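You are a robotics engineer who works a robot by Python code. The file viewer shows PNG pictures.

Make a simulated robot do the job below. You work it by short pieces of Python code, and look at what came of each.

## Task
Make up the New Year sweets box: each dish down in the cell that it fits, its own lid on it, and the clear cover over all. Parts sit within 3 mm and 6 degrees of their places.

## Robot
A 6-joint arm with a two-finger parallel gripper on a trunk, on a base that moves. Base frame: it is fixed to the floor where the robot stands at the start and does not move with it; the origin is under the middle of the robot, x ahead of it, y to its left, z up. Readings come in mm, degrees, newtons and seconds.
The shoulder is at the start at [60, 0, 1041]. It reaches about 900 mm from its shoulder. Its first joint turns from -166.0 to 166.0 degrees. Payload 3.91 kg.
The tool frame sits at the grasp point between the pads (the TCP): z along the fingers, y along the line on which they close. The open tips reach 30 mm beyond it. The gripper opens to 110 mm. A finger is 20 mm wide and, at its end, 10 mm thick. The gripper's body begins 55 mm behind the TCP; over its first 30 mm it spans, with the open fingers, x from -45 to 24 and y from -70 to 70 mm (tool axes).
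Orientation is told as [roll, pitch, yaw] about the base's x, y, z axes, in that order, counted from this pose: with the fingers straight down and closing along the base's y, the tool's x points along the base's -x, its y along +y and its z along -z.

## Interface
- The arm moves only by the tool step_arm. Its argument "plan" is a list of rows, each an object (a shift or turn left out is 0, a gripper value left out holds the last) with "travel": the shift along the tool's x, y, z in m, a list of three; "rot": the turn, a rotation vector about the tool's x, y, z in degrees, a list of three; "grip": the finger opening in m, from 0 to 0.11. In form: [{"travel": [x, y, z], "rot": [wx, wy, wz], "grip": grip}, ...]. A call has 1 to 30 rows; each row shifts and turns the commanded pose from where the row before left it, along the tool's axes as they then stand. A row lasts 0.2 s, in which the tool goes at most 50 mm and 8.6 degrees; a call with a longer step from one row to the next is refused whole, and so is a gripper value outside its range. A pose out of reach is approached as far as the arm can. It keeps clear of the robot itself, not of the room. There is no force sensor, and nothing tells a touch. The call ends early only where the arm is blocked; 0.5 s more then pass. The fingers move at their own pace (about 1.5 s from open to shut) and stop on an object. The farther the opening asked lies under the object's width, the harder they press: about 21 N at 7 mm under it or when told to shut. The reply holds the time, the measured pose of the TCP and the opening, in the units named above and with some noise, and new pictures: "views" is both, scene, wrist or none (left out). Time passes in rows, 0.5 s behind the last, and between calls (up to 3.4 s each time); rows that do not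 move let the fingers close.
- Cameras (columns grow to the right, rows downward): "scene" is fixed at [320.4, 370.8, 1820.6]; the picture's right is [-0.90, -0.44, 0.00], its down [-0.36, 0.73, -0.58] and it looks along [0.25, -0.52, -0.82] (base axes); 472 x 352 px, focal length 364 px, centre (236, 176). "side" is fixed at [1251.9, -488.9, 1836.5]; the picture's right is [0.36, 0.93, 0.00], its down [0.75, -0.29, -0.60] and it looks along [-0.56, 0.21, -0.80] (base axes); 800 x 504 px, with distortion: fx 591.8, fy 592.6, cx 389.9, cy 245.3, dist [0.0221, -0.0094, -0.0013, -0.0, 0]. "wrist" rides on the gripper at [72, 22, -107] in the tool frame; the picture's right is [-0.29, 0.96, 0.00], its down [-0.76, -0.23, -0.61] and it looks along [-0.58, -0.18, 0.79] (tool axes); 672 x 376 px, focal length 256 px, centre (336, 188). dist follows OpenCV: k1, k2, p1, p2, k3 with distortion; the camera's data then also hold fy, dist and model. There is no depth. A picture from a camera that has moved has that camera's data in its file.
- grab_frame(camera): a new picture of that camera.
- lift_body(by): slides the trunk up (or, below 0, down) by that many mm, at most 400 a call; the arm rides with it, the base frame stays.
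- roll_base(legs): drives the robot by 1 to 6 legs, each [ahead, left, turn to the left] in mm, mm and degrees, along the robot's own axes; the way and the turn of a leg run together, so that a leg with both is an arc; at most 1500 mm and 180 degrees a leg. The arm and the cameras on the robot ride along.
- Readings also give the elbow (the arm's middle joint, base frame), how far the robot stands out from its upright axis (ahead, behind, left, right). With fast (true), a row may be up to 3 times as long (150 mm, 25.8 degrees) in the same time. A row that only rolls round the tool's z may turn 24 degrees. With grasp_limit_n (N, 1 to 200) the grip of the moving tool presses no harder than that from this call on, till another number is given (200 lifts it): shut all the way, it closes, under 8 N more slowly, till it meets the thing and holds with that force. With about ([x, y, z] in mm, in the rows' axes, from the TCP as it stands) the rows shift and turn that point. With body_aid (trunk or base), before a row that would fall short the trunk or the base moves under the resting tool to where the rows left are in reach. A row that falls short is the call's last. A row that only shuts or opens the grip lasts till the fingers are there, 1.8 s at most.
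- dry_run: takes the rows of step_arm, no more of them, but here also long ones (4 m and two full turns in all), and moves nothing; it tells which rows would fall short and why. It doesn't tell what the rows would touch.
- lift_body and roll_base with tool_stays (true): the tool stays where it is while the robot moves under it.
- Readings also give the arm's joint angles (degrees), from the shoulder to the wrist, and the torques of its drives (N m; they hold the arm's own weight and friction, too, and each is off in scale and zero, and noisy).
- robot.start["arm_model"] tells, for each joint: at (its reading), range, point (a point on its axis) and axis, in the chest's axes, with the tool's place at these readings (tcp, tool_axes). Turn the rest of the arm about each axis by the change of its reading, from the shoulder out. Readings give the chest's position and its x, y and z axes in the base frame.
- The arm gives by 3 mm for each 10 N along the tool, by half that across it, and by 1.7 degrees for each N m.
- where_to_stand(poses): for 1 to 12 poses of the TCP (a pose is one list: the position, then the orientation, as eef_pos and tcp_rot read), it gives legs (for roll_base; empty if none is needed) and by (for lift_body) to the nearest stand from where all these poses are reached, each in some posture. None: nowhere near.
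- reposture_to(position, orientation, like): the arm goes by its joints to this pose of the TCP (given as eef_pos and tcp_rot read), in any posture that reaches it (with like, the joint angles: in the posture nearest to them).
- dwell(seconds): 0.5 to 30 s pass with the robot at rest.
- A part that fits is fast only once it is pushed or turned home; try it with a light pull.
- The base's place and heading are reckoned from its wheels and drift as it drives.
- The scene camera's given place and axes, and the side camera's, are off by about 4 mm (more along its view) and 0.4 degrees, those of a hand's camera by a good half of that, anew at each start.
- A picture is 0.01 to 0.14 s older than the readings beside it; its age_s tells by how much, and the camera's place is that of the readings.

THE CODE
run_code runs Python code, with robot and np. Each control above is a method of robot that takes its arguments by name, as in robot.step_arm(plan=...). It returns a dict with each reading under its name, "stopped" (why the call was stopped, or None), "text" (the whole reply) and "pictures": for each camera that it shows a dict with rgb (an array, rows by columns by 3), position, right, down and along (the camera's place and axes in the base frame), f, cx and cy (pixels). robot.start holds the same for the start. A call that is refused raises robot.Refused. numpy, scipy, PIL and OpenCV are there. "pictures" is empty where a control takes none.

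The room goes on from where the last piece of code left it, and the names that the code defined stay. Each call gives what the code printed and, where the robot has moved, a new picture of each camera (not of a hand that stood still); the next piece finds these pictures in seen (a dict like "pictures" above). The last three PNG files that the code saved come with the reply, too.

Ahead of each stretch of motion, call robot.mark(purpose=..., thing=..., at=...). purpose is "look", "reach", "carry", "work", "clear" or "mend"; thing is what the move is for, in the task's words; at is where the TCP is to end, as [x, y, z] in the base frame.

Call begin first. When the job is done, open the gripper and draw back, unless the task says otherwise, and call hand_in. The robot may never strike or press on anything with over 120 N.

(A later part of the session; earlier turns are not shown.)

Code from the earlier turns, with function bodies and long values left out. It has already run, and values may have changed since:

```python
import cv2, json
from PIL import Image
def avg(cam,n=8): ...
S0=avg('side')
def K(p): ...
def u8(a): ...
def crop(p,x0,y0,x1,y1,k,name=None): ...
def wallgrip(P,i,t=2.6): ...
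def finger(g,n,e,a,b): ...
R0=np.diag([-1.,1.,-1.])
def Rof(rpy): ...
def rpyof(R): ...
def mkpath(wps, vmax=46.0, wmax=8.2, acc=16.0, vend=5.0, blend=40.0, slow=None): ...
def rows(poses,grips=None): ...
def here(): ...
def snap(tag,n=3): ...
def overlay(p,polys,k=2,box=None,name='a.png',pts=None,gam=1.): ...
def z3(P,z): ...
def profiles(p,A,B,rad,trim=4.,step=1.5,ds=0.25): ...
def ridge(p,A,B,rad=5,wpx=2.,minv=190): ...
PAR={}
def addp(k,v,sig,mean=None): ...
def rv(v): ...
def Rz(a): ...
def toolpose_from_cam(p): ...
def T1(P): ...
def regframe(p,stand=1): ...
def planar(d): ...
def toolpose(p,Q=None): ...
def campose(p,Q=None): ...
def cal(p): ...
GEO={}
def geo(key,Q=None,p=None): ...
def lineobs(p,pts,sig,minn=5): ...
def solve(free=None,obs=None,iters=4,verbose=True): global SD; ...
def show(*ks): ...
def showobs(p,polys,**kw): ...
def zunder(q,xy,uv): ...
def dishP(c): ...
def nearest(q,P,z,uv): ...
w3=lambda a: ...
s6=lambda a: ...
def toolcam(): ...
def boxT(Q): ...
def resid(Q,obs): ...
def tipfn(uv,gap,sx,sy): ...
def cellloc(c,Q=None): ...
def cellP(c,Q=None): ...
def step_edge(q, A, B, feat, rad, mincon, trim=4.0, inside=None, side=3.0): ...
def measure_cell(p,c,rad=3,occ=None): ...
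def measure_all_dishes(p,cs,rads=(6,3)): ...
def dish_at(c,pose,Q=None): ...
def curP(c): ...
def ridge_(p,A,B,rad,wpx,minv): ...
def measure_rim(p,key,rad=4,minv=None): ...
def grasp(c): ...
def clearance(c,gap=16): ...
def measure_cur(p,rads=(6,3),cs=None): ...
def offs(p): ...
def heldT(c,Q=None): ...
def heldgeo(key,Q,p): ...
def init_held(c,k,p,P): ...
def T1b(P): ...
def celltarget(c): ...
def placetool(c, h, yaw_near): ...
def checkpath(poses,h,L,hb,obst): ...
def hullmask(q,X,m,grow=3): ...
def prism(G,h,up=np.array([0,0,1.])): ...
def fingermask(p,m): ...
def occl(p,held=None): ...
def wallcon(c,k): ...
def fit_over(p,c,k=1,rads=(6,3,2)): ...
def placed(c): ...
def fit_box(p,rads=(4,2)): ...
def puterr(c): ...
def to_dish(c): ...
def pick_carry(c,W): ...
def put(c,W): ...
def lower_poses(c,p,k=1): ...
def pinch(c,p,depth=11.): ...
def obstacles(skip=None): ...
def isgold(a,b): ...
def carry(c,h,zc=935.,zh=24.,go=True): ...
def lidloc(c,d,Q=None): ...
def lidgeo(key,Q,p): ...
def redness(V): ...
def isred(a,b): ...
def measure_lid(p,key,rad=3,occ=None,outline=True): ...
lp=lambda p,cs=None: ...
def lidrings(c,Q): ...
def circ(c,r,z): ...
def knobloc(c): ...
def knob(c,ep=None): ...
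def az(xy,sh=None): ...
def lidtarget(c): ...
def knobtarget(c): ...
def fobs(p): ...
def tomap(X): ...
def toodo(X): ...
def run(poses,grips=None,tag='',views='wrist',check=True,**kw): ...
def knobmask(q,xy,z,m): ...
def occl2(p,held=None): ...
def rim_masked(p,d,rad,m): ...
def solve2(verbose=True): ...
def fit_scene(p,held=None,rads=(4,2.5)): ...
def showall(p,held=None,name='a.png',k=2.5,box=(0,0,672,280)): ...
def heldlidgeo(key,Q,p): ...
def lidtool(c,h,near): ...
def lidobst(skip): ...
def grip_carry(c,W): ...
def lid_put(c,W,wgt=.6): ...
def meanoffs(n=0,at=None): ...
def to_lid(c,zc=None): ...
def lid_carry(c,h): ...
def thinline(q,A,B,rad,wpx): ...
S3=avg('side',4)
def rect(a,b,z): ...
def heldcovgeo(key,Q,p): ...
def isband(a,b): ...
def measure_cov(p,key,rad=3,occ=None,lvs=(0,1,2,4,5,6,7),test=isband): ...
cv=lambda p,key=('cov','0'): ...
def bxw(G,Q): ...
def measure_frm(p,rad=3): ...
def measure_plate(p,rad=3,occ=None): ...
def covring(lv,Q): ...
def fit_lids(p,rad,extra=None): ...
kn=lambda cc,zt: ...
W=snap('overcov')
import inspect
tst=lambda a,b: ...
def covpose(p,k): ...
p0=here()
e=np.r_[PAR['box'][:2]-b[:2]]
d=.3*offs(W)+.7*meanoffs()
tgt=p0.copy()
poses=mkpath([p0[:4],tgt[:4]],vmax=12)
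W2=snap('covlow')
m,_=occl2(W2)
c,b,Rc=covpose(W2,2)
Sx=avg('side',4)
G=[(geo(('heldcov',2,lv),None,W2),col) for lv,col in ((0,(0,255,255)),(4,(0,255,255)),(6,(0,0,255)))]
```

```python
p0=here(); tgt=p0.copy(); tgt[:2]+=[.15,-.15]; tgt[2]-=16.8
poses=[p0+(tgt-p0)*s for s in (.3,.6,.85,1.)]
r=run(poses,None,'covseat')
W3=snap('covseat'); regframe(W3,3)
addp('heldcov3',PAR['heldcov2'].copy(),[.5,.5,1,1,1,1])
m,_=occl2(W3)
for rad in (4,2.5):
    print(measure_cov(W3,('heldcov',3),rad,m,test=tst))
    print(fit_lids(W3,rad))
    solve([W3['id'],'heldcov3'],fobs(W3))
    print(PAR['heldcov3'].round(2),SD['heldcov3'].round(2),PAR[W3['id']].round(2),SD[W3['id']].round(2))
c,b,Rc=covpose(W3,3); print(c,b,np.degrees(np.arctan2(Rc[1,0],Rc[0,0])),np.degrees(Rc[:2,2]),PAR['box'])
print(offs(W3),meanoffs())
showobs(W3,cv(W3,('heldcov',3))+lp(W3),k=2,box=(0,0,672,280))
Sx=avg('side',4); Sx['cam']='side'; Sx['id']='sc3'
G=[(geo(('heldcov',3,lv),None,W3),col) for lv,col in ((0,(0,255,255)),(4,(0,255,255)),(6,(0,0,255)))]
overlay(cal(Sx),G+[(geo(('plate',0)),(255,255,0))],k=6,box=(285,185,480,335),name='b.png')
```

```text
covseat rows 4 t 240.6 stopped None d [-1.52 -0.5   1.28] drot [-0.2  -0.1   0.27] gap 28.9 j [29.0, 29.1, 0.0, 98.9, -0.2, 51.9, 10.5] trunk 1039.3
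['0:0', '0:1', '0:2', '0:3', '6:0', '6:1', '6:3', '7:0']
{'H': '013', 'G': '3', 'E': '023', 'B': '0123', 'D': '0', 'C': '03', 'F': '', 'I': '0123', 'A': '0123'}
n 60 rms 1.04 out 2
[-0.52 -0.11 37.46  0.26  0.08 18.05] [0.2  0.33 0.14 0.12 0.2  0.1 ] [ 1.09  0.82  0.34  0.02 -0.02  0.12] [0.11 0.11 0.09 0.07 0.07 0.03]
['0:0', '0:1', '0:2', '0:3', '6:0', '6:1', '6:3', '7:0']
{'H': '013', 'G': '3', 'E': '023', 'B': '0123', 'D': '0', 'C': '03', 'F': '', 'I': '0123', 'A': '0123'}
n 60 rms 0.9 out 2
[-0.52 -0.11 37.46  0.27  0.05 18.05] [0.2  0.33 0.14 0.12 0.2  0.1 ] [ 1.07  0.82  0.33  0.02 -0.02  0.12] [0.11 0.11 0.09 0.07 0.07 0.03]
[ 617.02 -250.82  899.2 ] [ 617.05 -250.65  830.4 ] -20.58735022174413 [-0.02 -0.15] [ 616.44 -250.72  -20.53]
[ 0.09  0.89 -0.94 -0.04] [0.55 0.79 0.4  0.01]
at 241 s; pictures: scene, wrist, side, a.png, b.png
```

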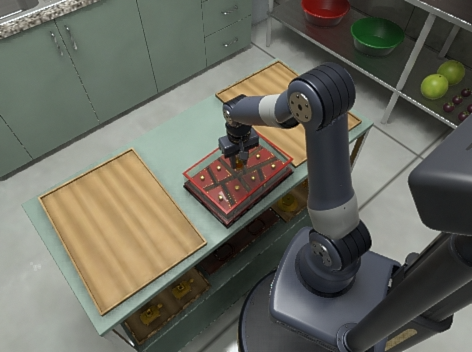

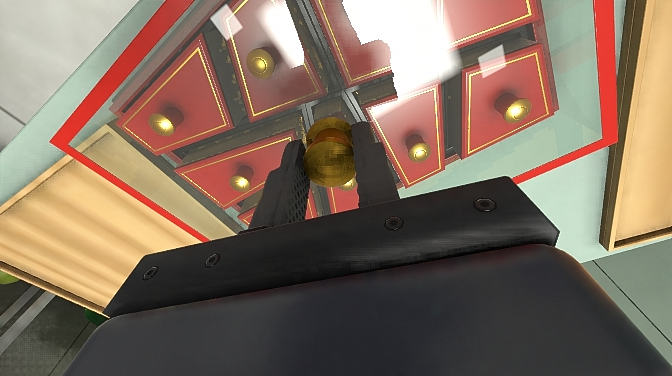

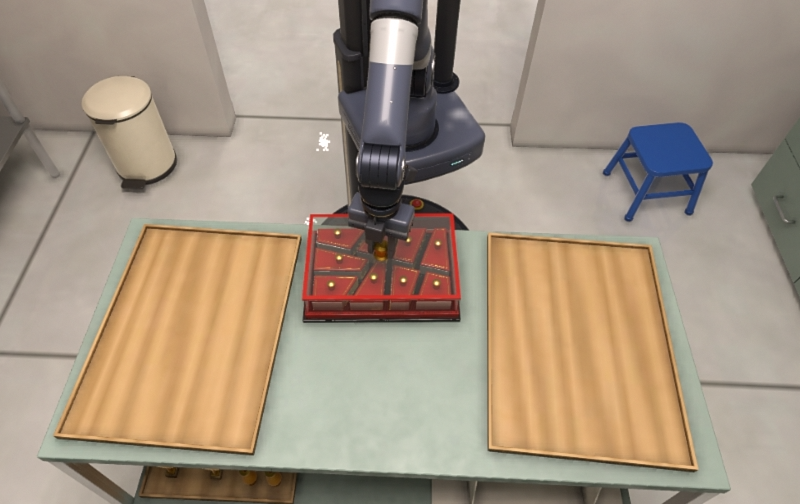

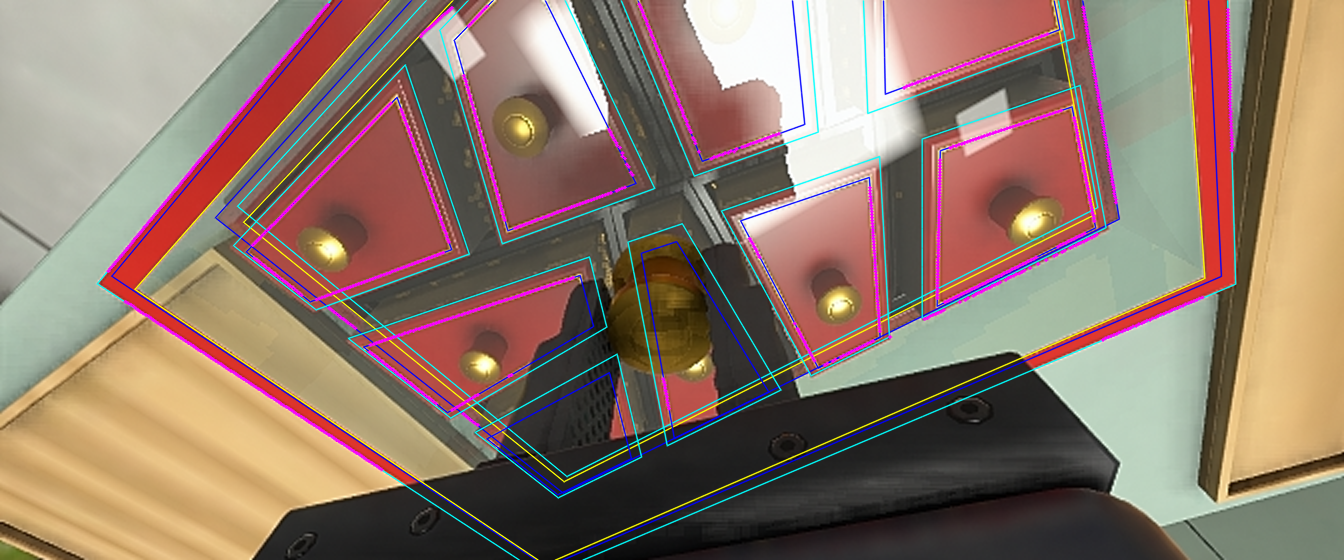

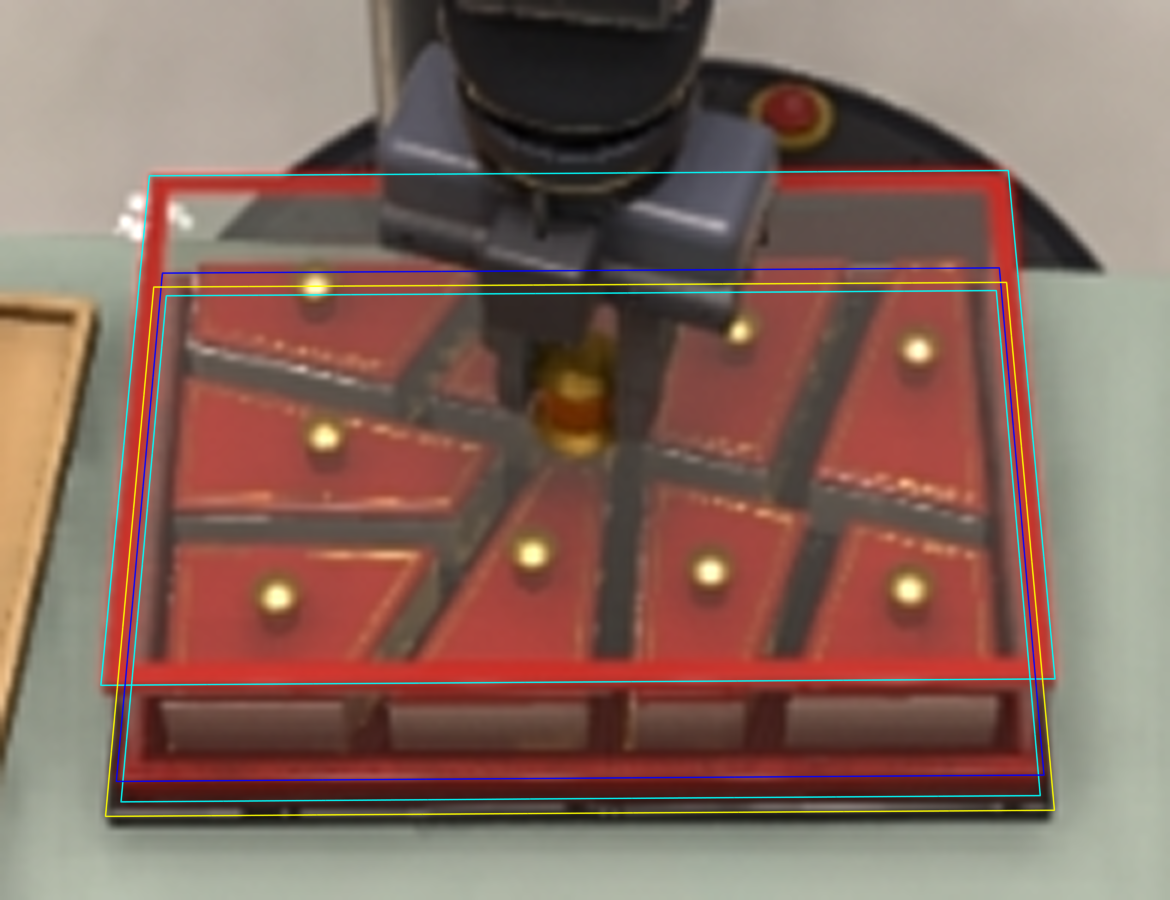

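```python
p0=here(); u=np.array([np.cos(np.radians(-20.5)),np.sin(np.radians(-20.5))])
end=np.r_[p0[:2]-70*u,p0[2]+150,p0[3]]
path=mkpath([p0[:4],np.r_[p0[:2],p0[2]+85,p0[3]],end],blend=30)
for q in path: print(np.round(q,1))
```

```text
[ 616.8 -249.5  946.3  -38.7    0.     0. ]
[ 616.8 -249.5  969.1  -38.7    0.     0. ]
[ 615.7 -249.1 1004.1  -38.7    0.     0. ]
[ 598.2 -242.5 1039.1  -38.7    0.     0. ]
[ 574.2 -233.5 1063.   -38.7    0.     0. ]
[ 558.5 -227.7 1078.6  -38.7    0.     0. ]
[ 551.3 -225.  1085.7  -38.7    0.     0. ]
(poses, grips=None)
at 241 s; pictures: none, as the robot has not moved
```

```python
robot.mark(purpose='clear',thing='clear cover',at=[float(v) for v in toodo(end[:3])])
poses=[p0]+list(path); grips=[56]+[None]*len(path)
print(robot.dry_run(plan=rows(poses,grips))['text'][:300])
r=run(poses,grips,'covclear')
W4=snap('final'); regframe(W4,3)
```

```text
every row is in reach
covclear rows 8 t 243.9 stopped None d [-2.06  0.81 -0.62] drot [-0.2  -0.1   0.27] gap 56.0 j [30.6, 6.3, 0.0, 98.6, -0.2, 75.0, 8.8] trunk 1039.2
at 244 s; pictures: scene, wrist, side
```

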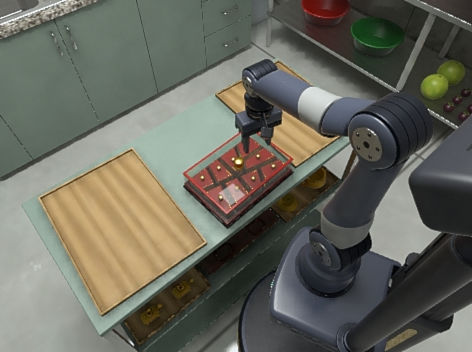

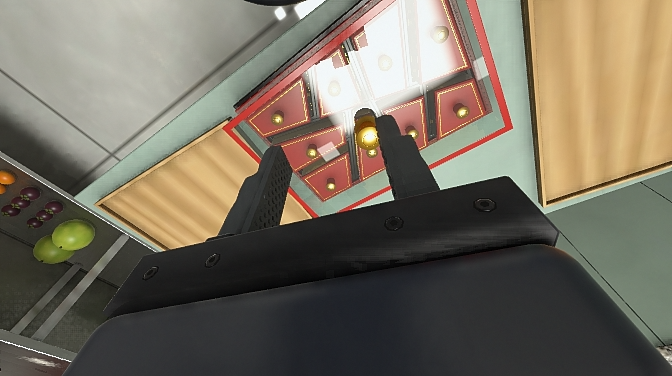

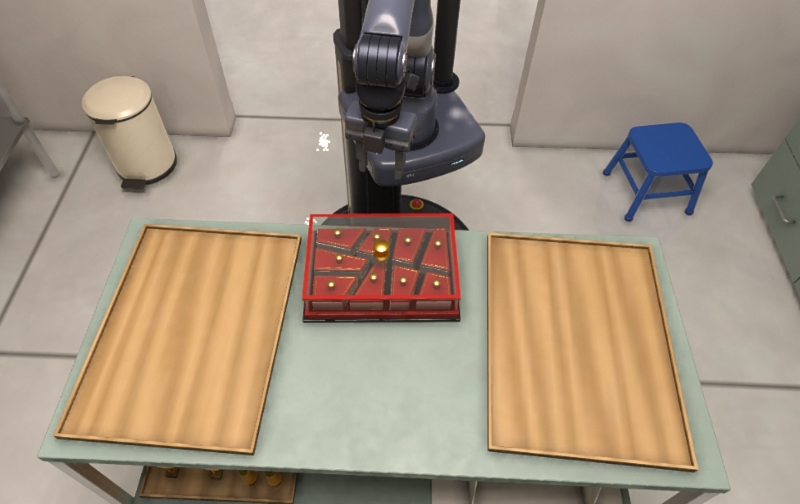

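```python
addp('covF',[617,-250.7,-20.55],[3,3,2]); addp('covzon',[899],[4]); addp('covtilt',[0,0],[2,2])
_g=GEO['cov']
GEO['covT']=lambda key,Q,p: covring(key[2],Q)@(rv([*Q['covtilt'],0])@Rz(Q['covF'][2])).T+[*Q['covF'][:2],Q['covzon'][0]]
m,_=occl2(W4)
SF=avg('side',6); SF['cam']='side'; SF['id']='sF'
CF=avg('scene',6); CF['cam']='scene'; CF['id']='cF'
for rad in (3.5,2.5):
    print(measure_cov(W4,('covT','F'),rad,m,test=tst)); print(fit_lids(W4,rad)); print(measure_plate(W4,rad))
    print(measure_cov(SF,('covT','F'),2,None,lvs=(0,1),test=tst))
    ob={**fobs(W4),**fobs(SF)}
    solve([W4['id'],'covF','covzon','covtilt'],ob)
    print(PAR['covF'].round(2),SD['covF'].round(2),PAR['covzon'].round(2),SD['covzon'].round(2),PAR['covtilt'].round(2),SD['covtilt'].round(2),PAR[W4['id']].round(2),'box',PAR['box'])
showobs(W4,cv(W4,('covT','F'))+lp(W4)+[(geo(('plate',0)),(0,255,0))],k=4,box=(205,0,530,230))
a=crop(S3,285,195,480,335,4); b_=crop(SF,285,195,480,335,4)
Image.fromarray(np.hstack([u8(a),u8(b_)])).save('b.png')
Image.fromarray(np.vstack([u8(S0['rgb']),u8(SF['rgb'])])).save('c.png')
```

```text
['0:0', '0:1', '0:3', '1:2', '2:0', '4:2', '5:0', '6:0', '6:1', '6:3', '7:1']
{'H': '12', 'G': '3', 'E': '012', 'B': '', 'D': '1', 'C': '', 'F': '123', 'I': '0123', 'A': '0123'}
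['0:0', '0:1', '0:3', '1:2']
['0:1', '0:3', '1:0']
n 72 rms 1.62 out 7
[ 618.24 -251.09  -20.62] [0.22 0.22 0.1 ] [898.41] [0.44] [0.34 0.6 ] [0.2  0.22] [ 1.34  0.04  0.    0.08 -0.08  0.05] box [ 616.44 -250.72  -20.53]
['0:0', '0:1', '0:3', '1:2', '2:0', '4:2', '5:0', '6:0', '6:1', '6:3', '7:1']
{'H': '12', 'G': '3', 'E': '02', 'B': '', 'D': '1', 'C': '', 'F': '123', 'I': '0123', 'A': '0123'}
['0:3', '1:2']
['0:1', '0:3', '1:0']
n 66 rms 1.3 out 5
[ 618.36 -251.12  -20.62] [0.22 0.22 0.1 ] [898.4] [0.44] [0.34 0.68] [0.2  0.22] [ 1.3   0.05 -0.04  0.07 -0.1   0.05] box [ 616.44 -250.72  -20.53]
at 244 s; pictures: a.png, b.png, c.png
```

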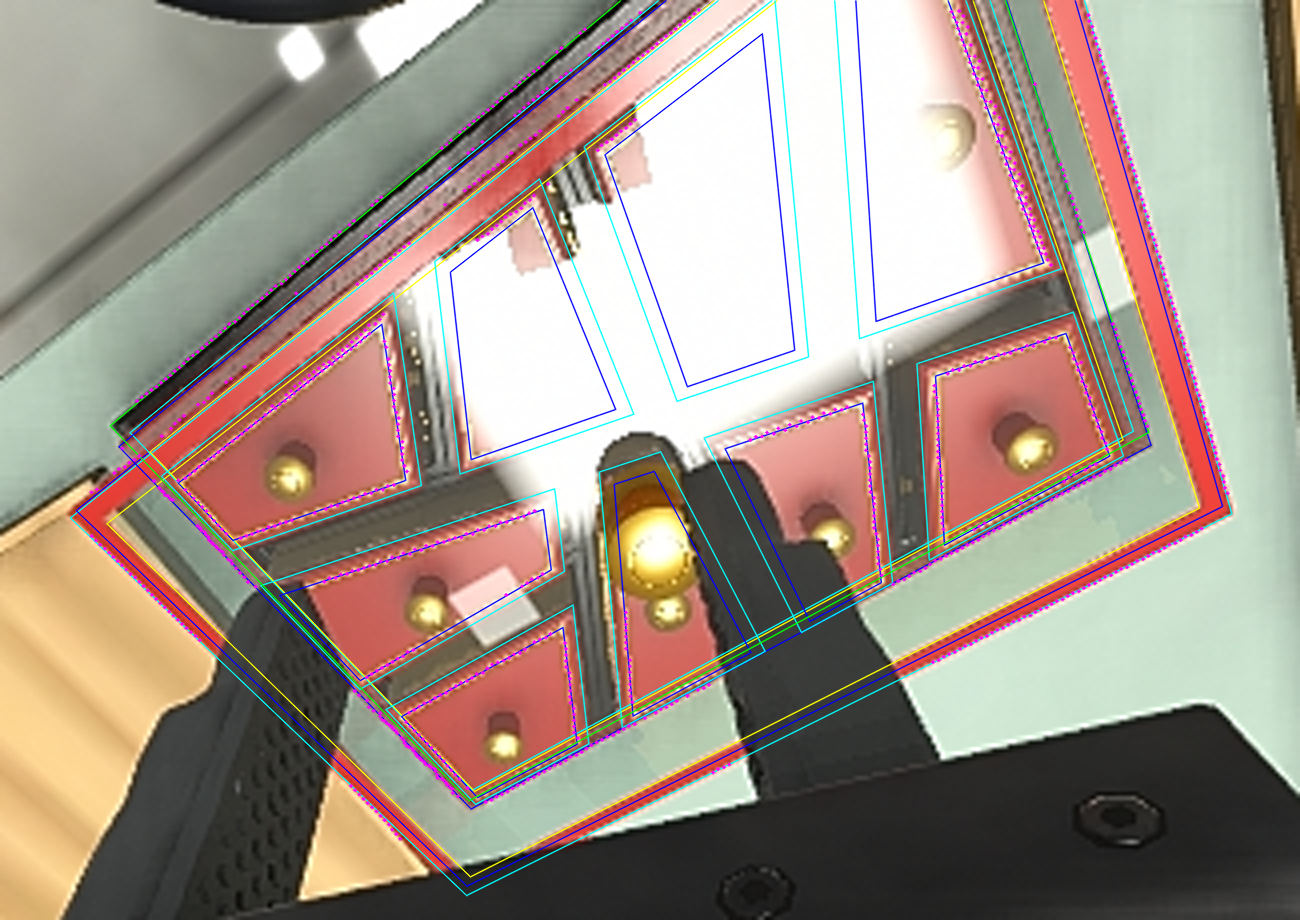

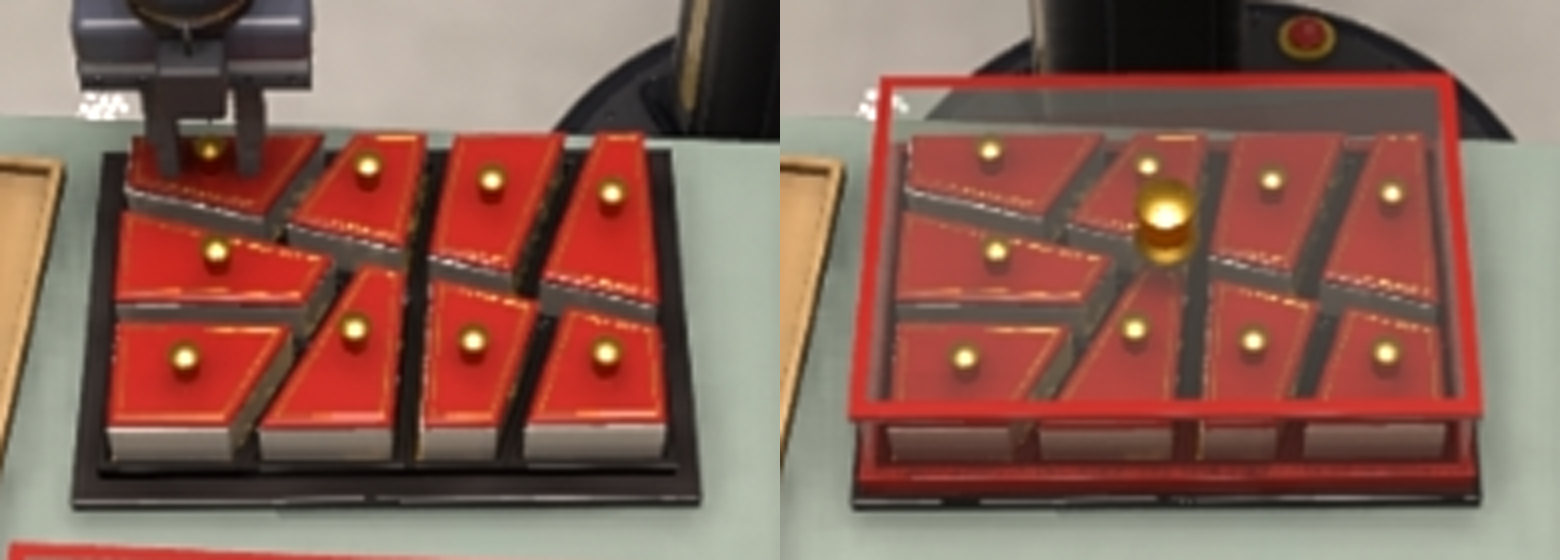

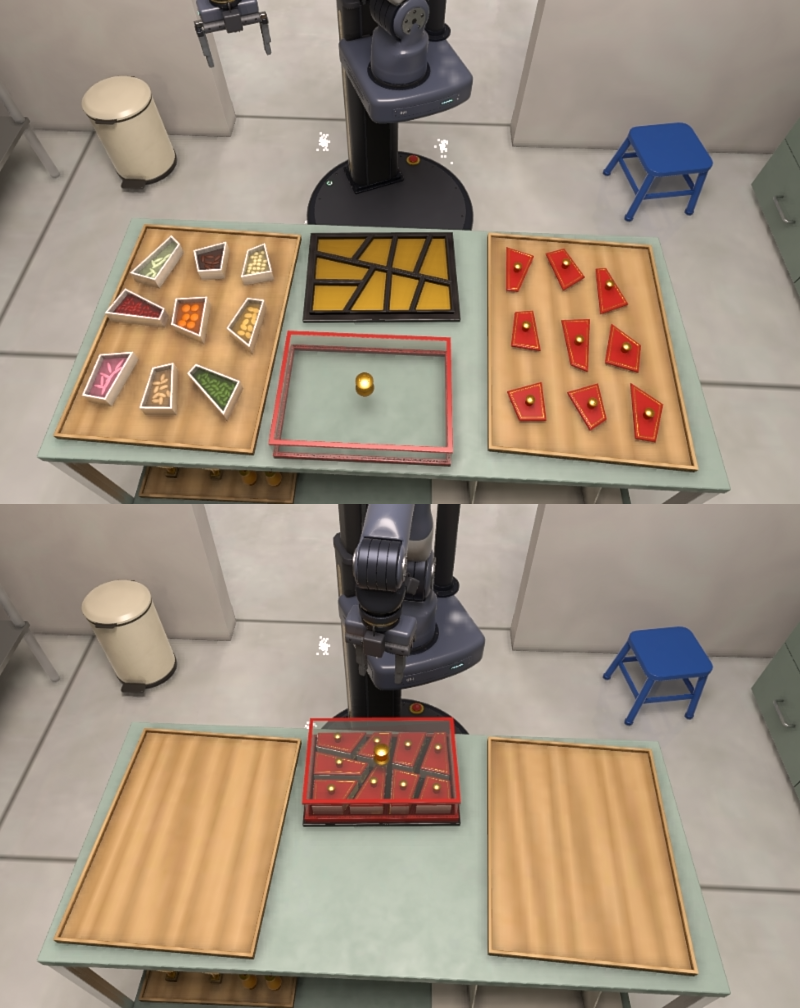

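```python
def shift(A,B,box):
    x0,y0,x1,y1=box; a=np.float32(A['rgb'][y0:y1,x0:x1]).mean(-1)*0+np.float32(A['rgb'][y0:y1,x0:x1,1]); b=np.float32(B['rgb'][y0:y1,x0:x1,1])
    M=np.eye(2,3,dtype=np.float32); cc,M=cv2.findTransformECC(a,b,M,cv2.MOTION_TRANSLATION,(3,100,1e-6),None,1); return M[:,2].round(2),round(cc,3)
for n,bx in dict(backL=(304,209,322,222),backR=(444,209,462,222),frontL=(298,292,312,306),frontR=(450,292,466,306),footL=(300,308,320,324),footR=(445,308,464,324),tray=(480,228,500,245)).items():
    print(n,shift(Sx,SF,bx))
ob={k:o for k,o in fobs(W4).items() if k[1][0]!='covT' or k[1][-1] in (0,1,4)}
PAR['covtilt'][:]=0
solve([W4['id'],'covF','covzon'],ob); print('level, wrist only',PAR['covF'].round(2),PAR['covzon'].round(2))
solve([W4['id'],'covF','covzon','covtilt'],ob); print('free, wrist only',PAR['covF'].round(2),PAR['covzon'].round(2),PAR['covtilt'].round(2),SD['covtilt'].round(2))
Image.fromarray(u8(crop(CF,170,125,305,235,7))).save('a.png')
```

```text
backL (array([-0.06, -0.14], dtype=float32), 0.99)
backR (array([-0.02, -0.03], dtype=float32), 1.0)
frontL (array([-0.03, -0.2 ], dtype=float32), 0.989)
frontR (array([-0.09, -0.05], dtype=float32), 0.997)
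footL (array([-0.01,  0.02], dtype=float32), 0.997)
footR (array([-0.03, -0.06], dtype=float32), 0.996)
tray (array([-0.  ,  0.01], dtype=float32), 0.999)
n 48 rms 0.7 out 1
level, wrist only [ 616.73 -250.48  -20.68] [899.53]
n 48 rms 0.7 out 1
free, wrist only [ 616.6  -250.59  -20.63] [899.52] [ 0.09 -0.15] [0.5  0.33]
at 244 s; pictures: a.png
```

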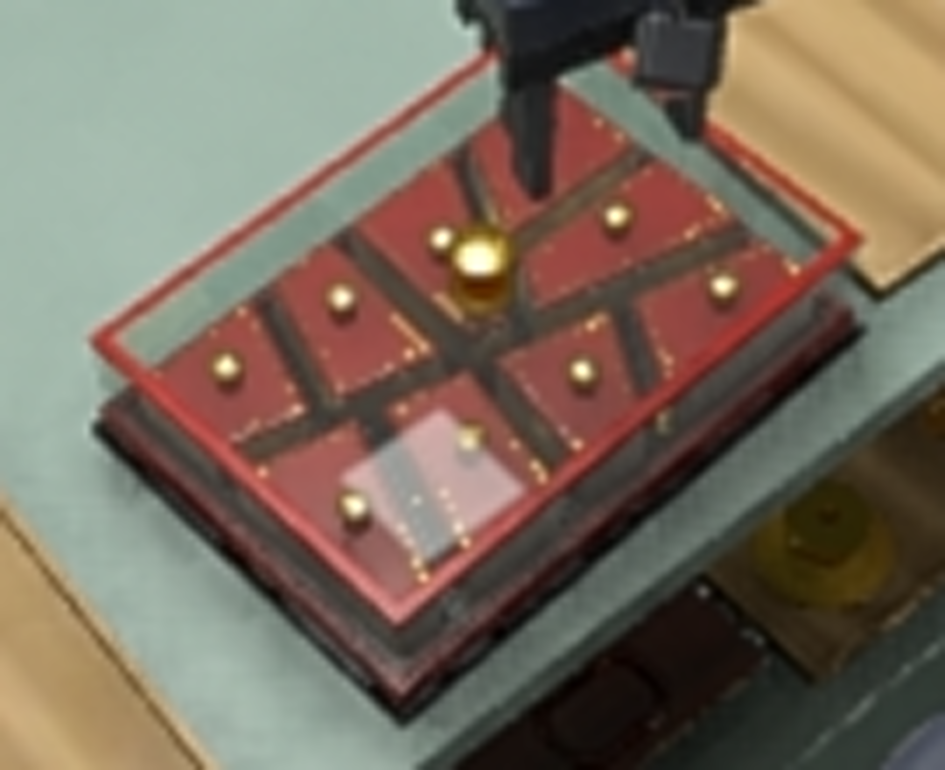

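Request:
hand_in()

```text
Handed in.
```

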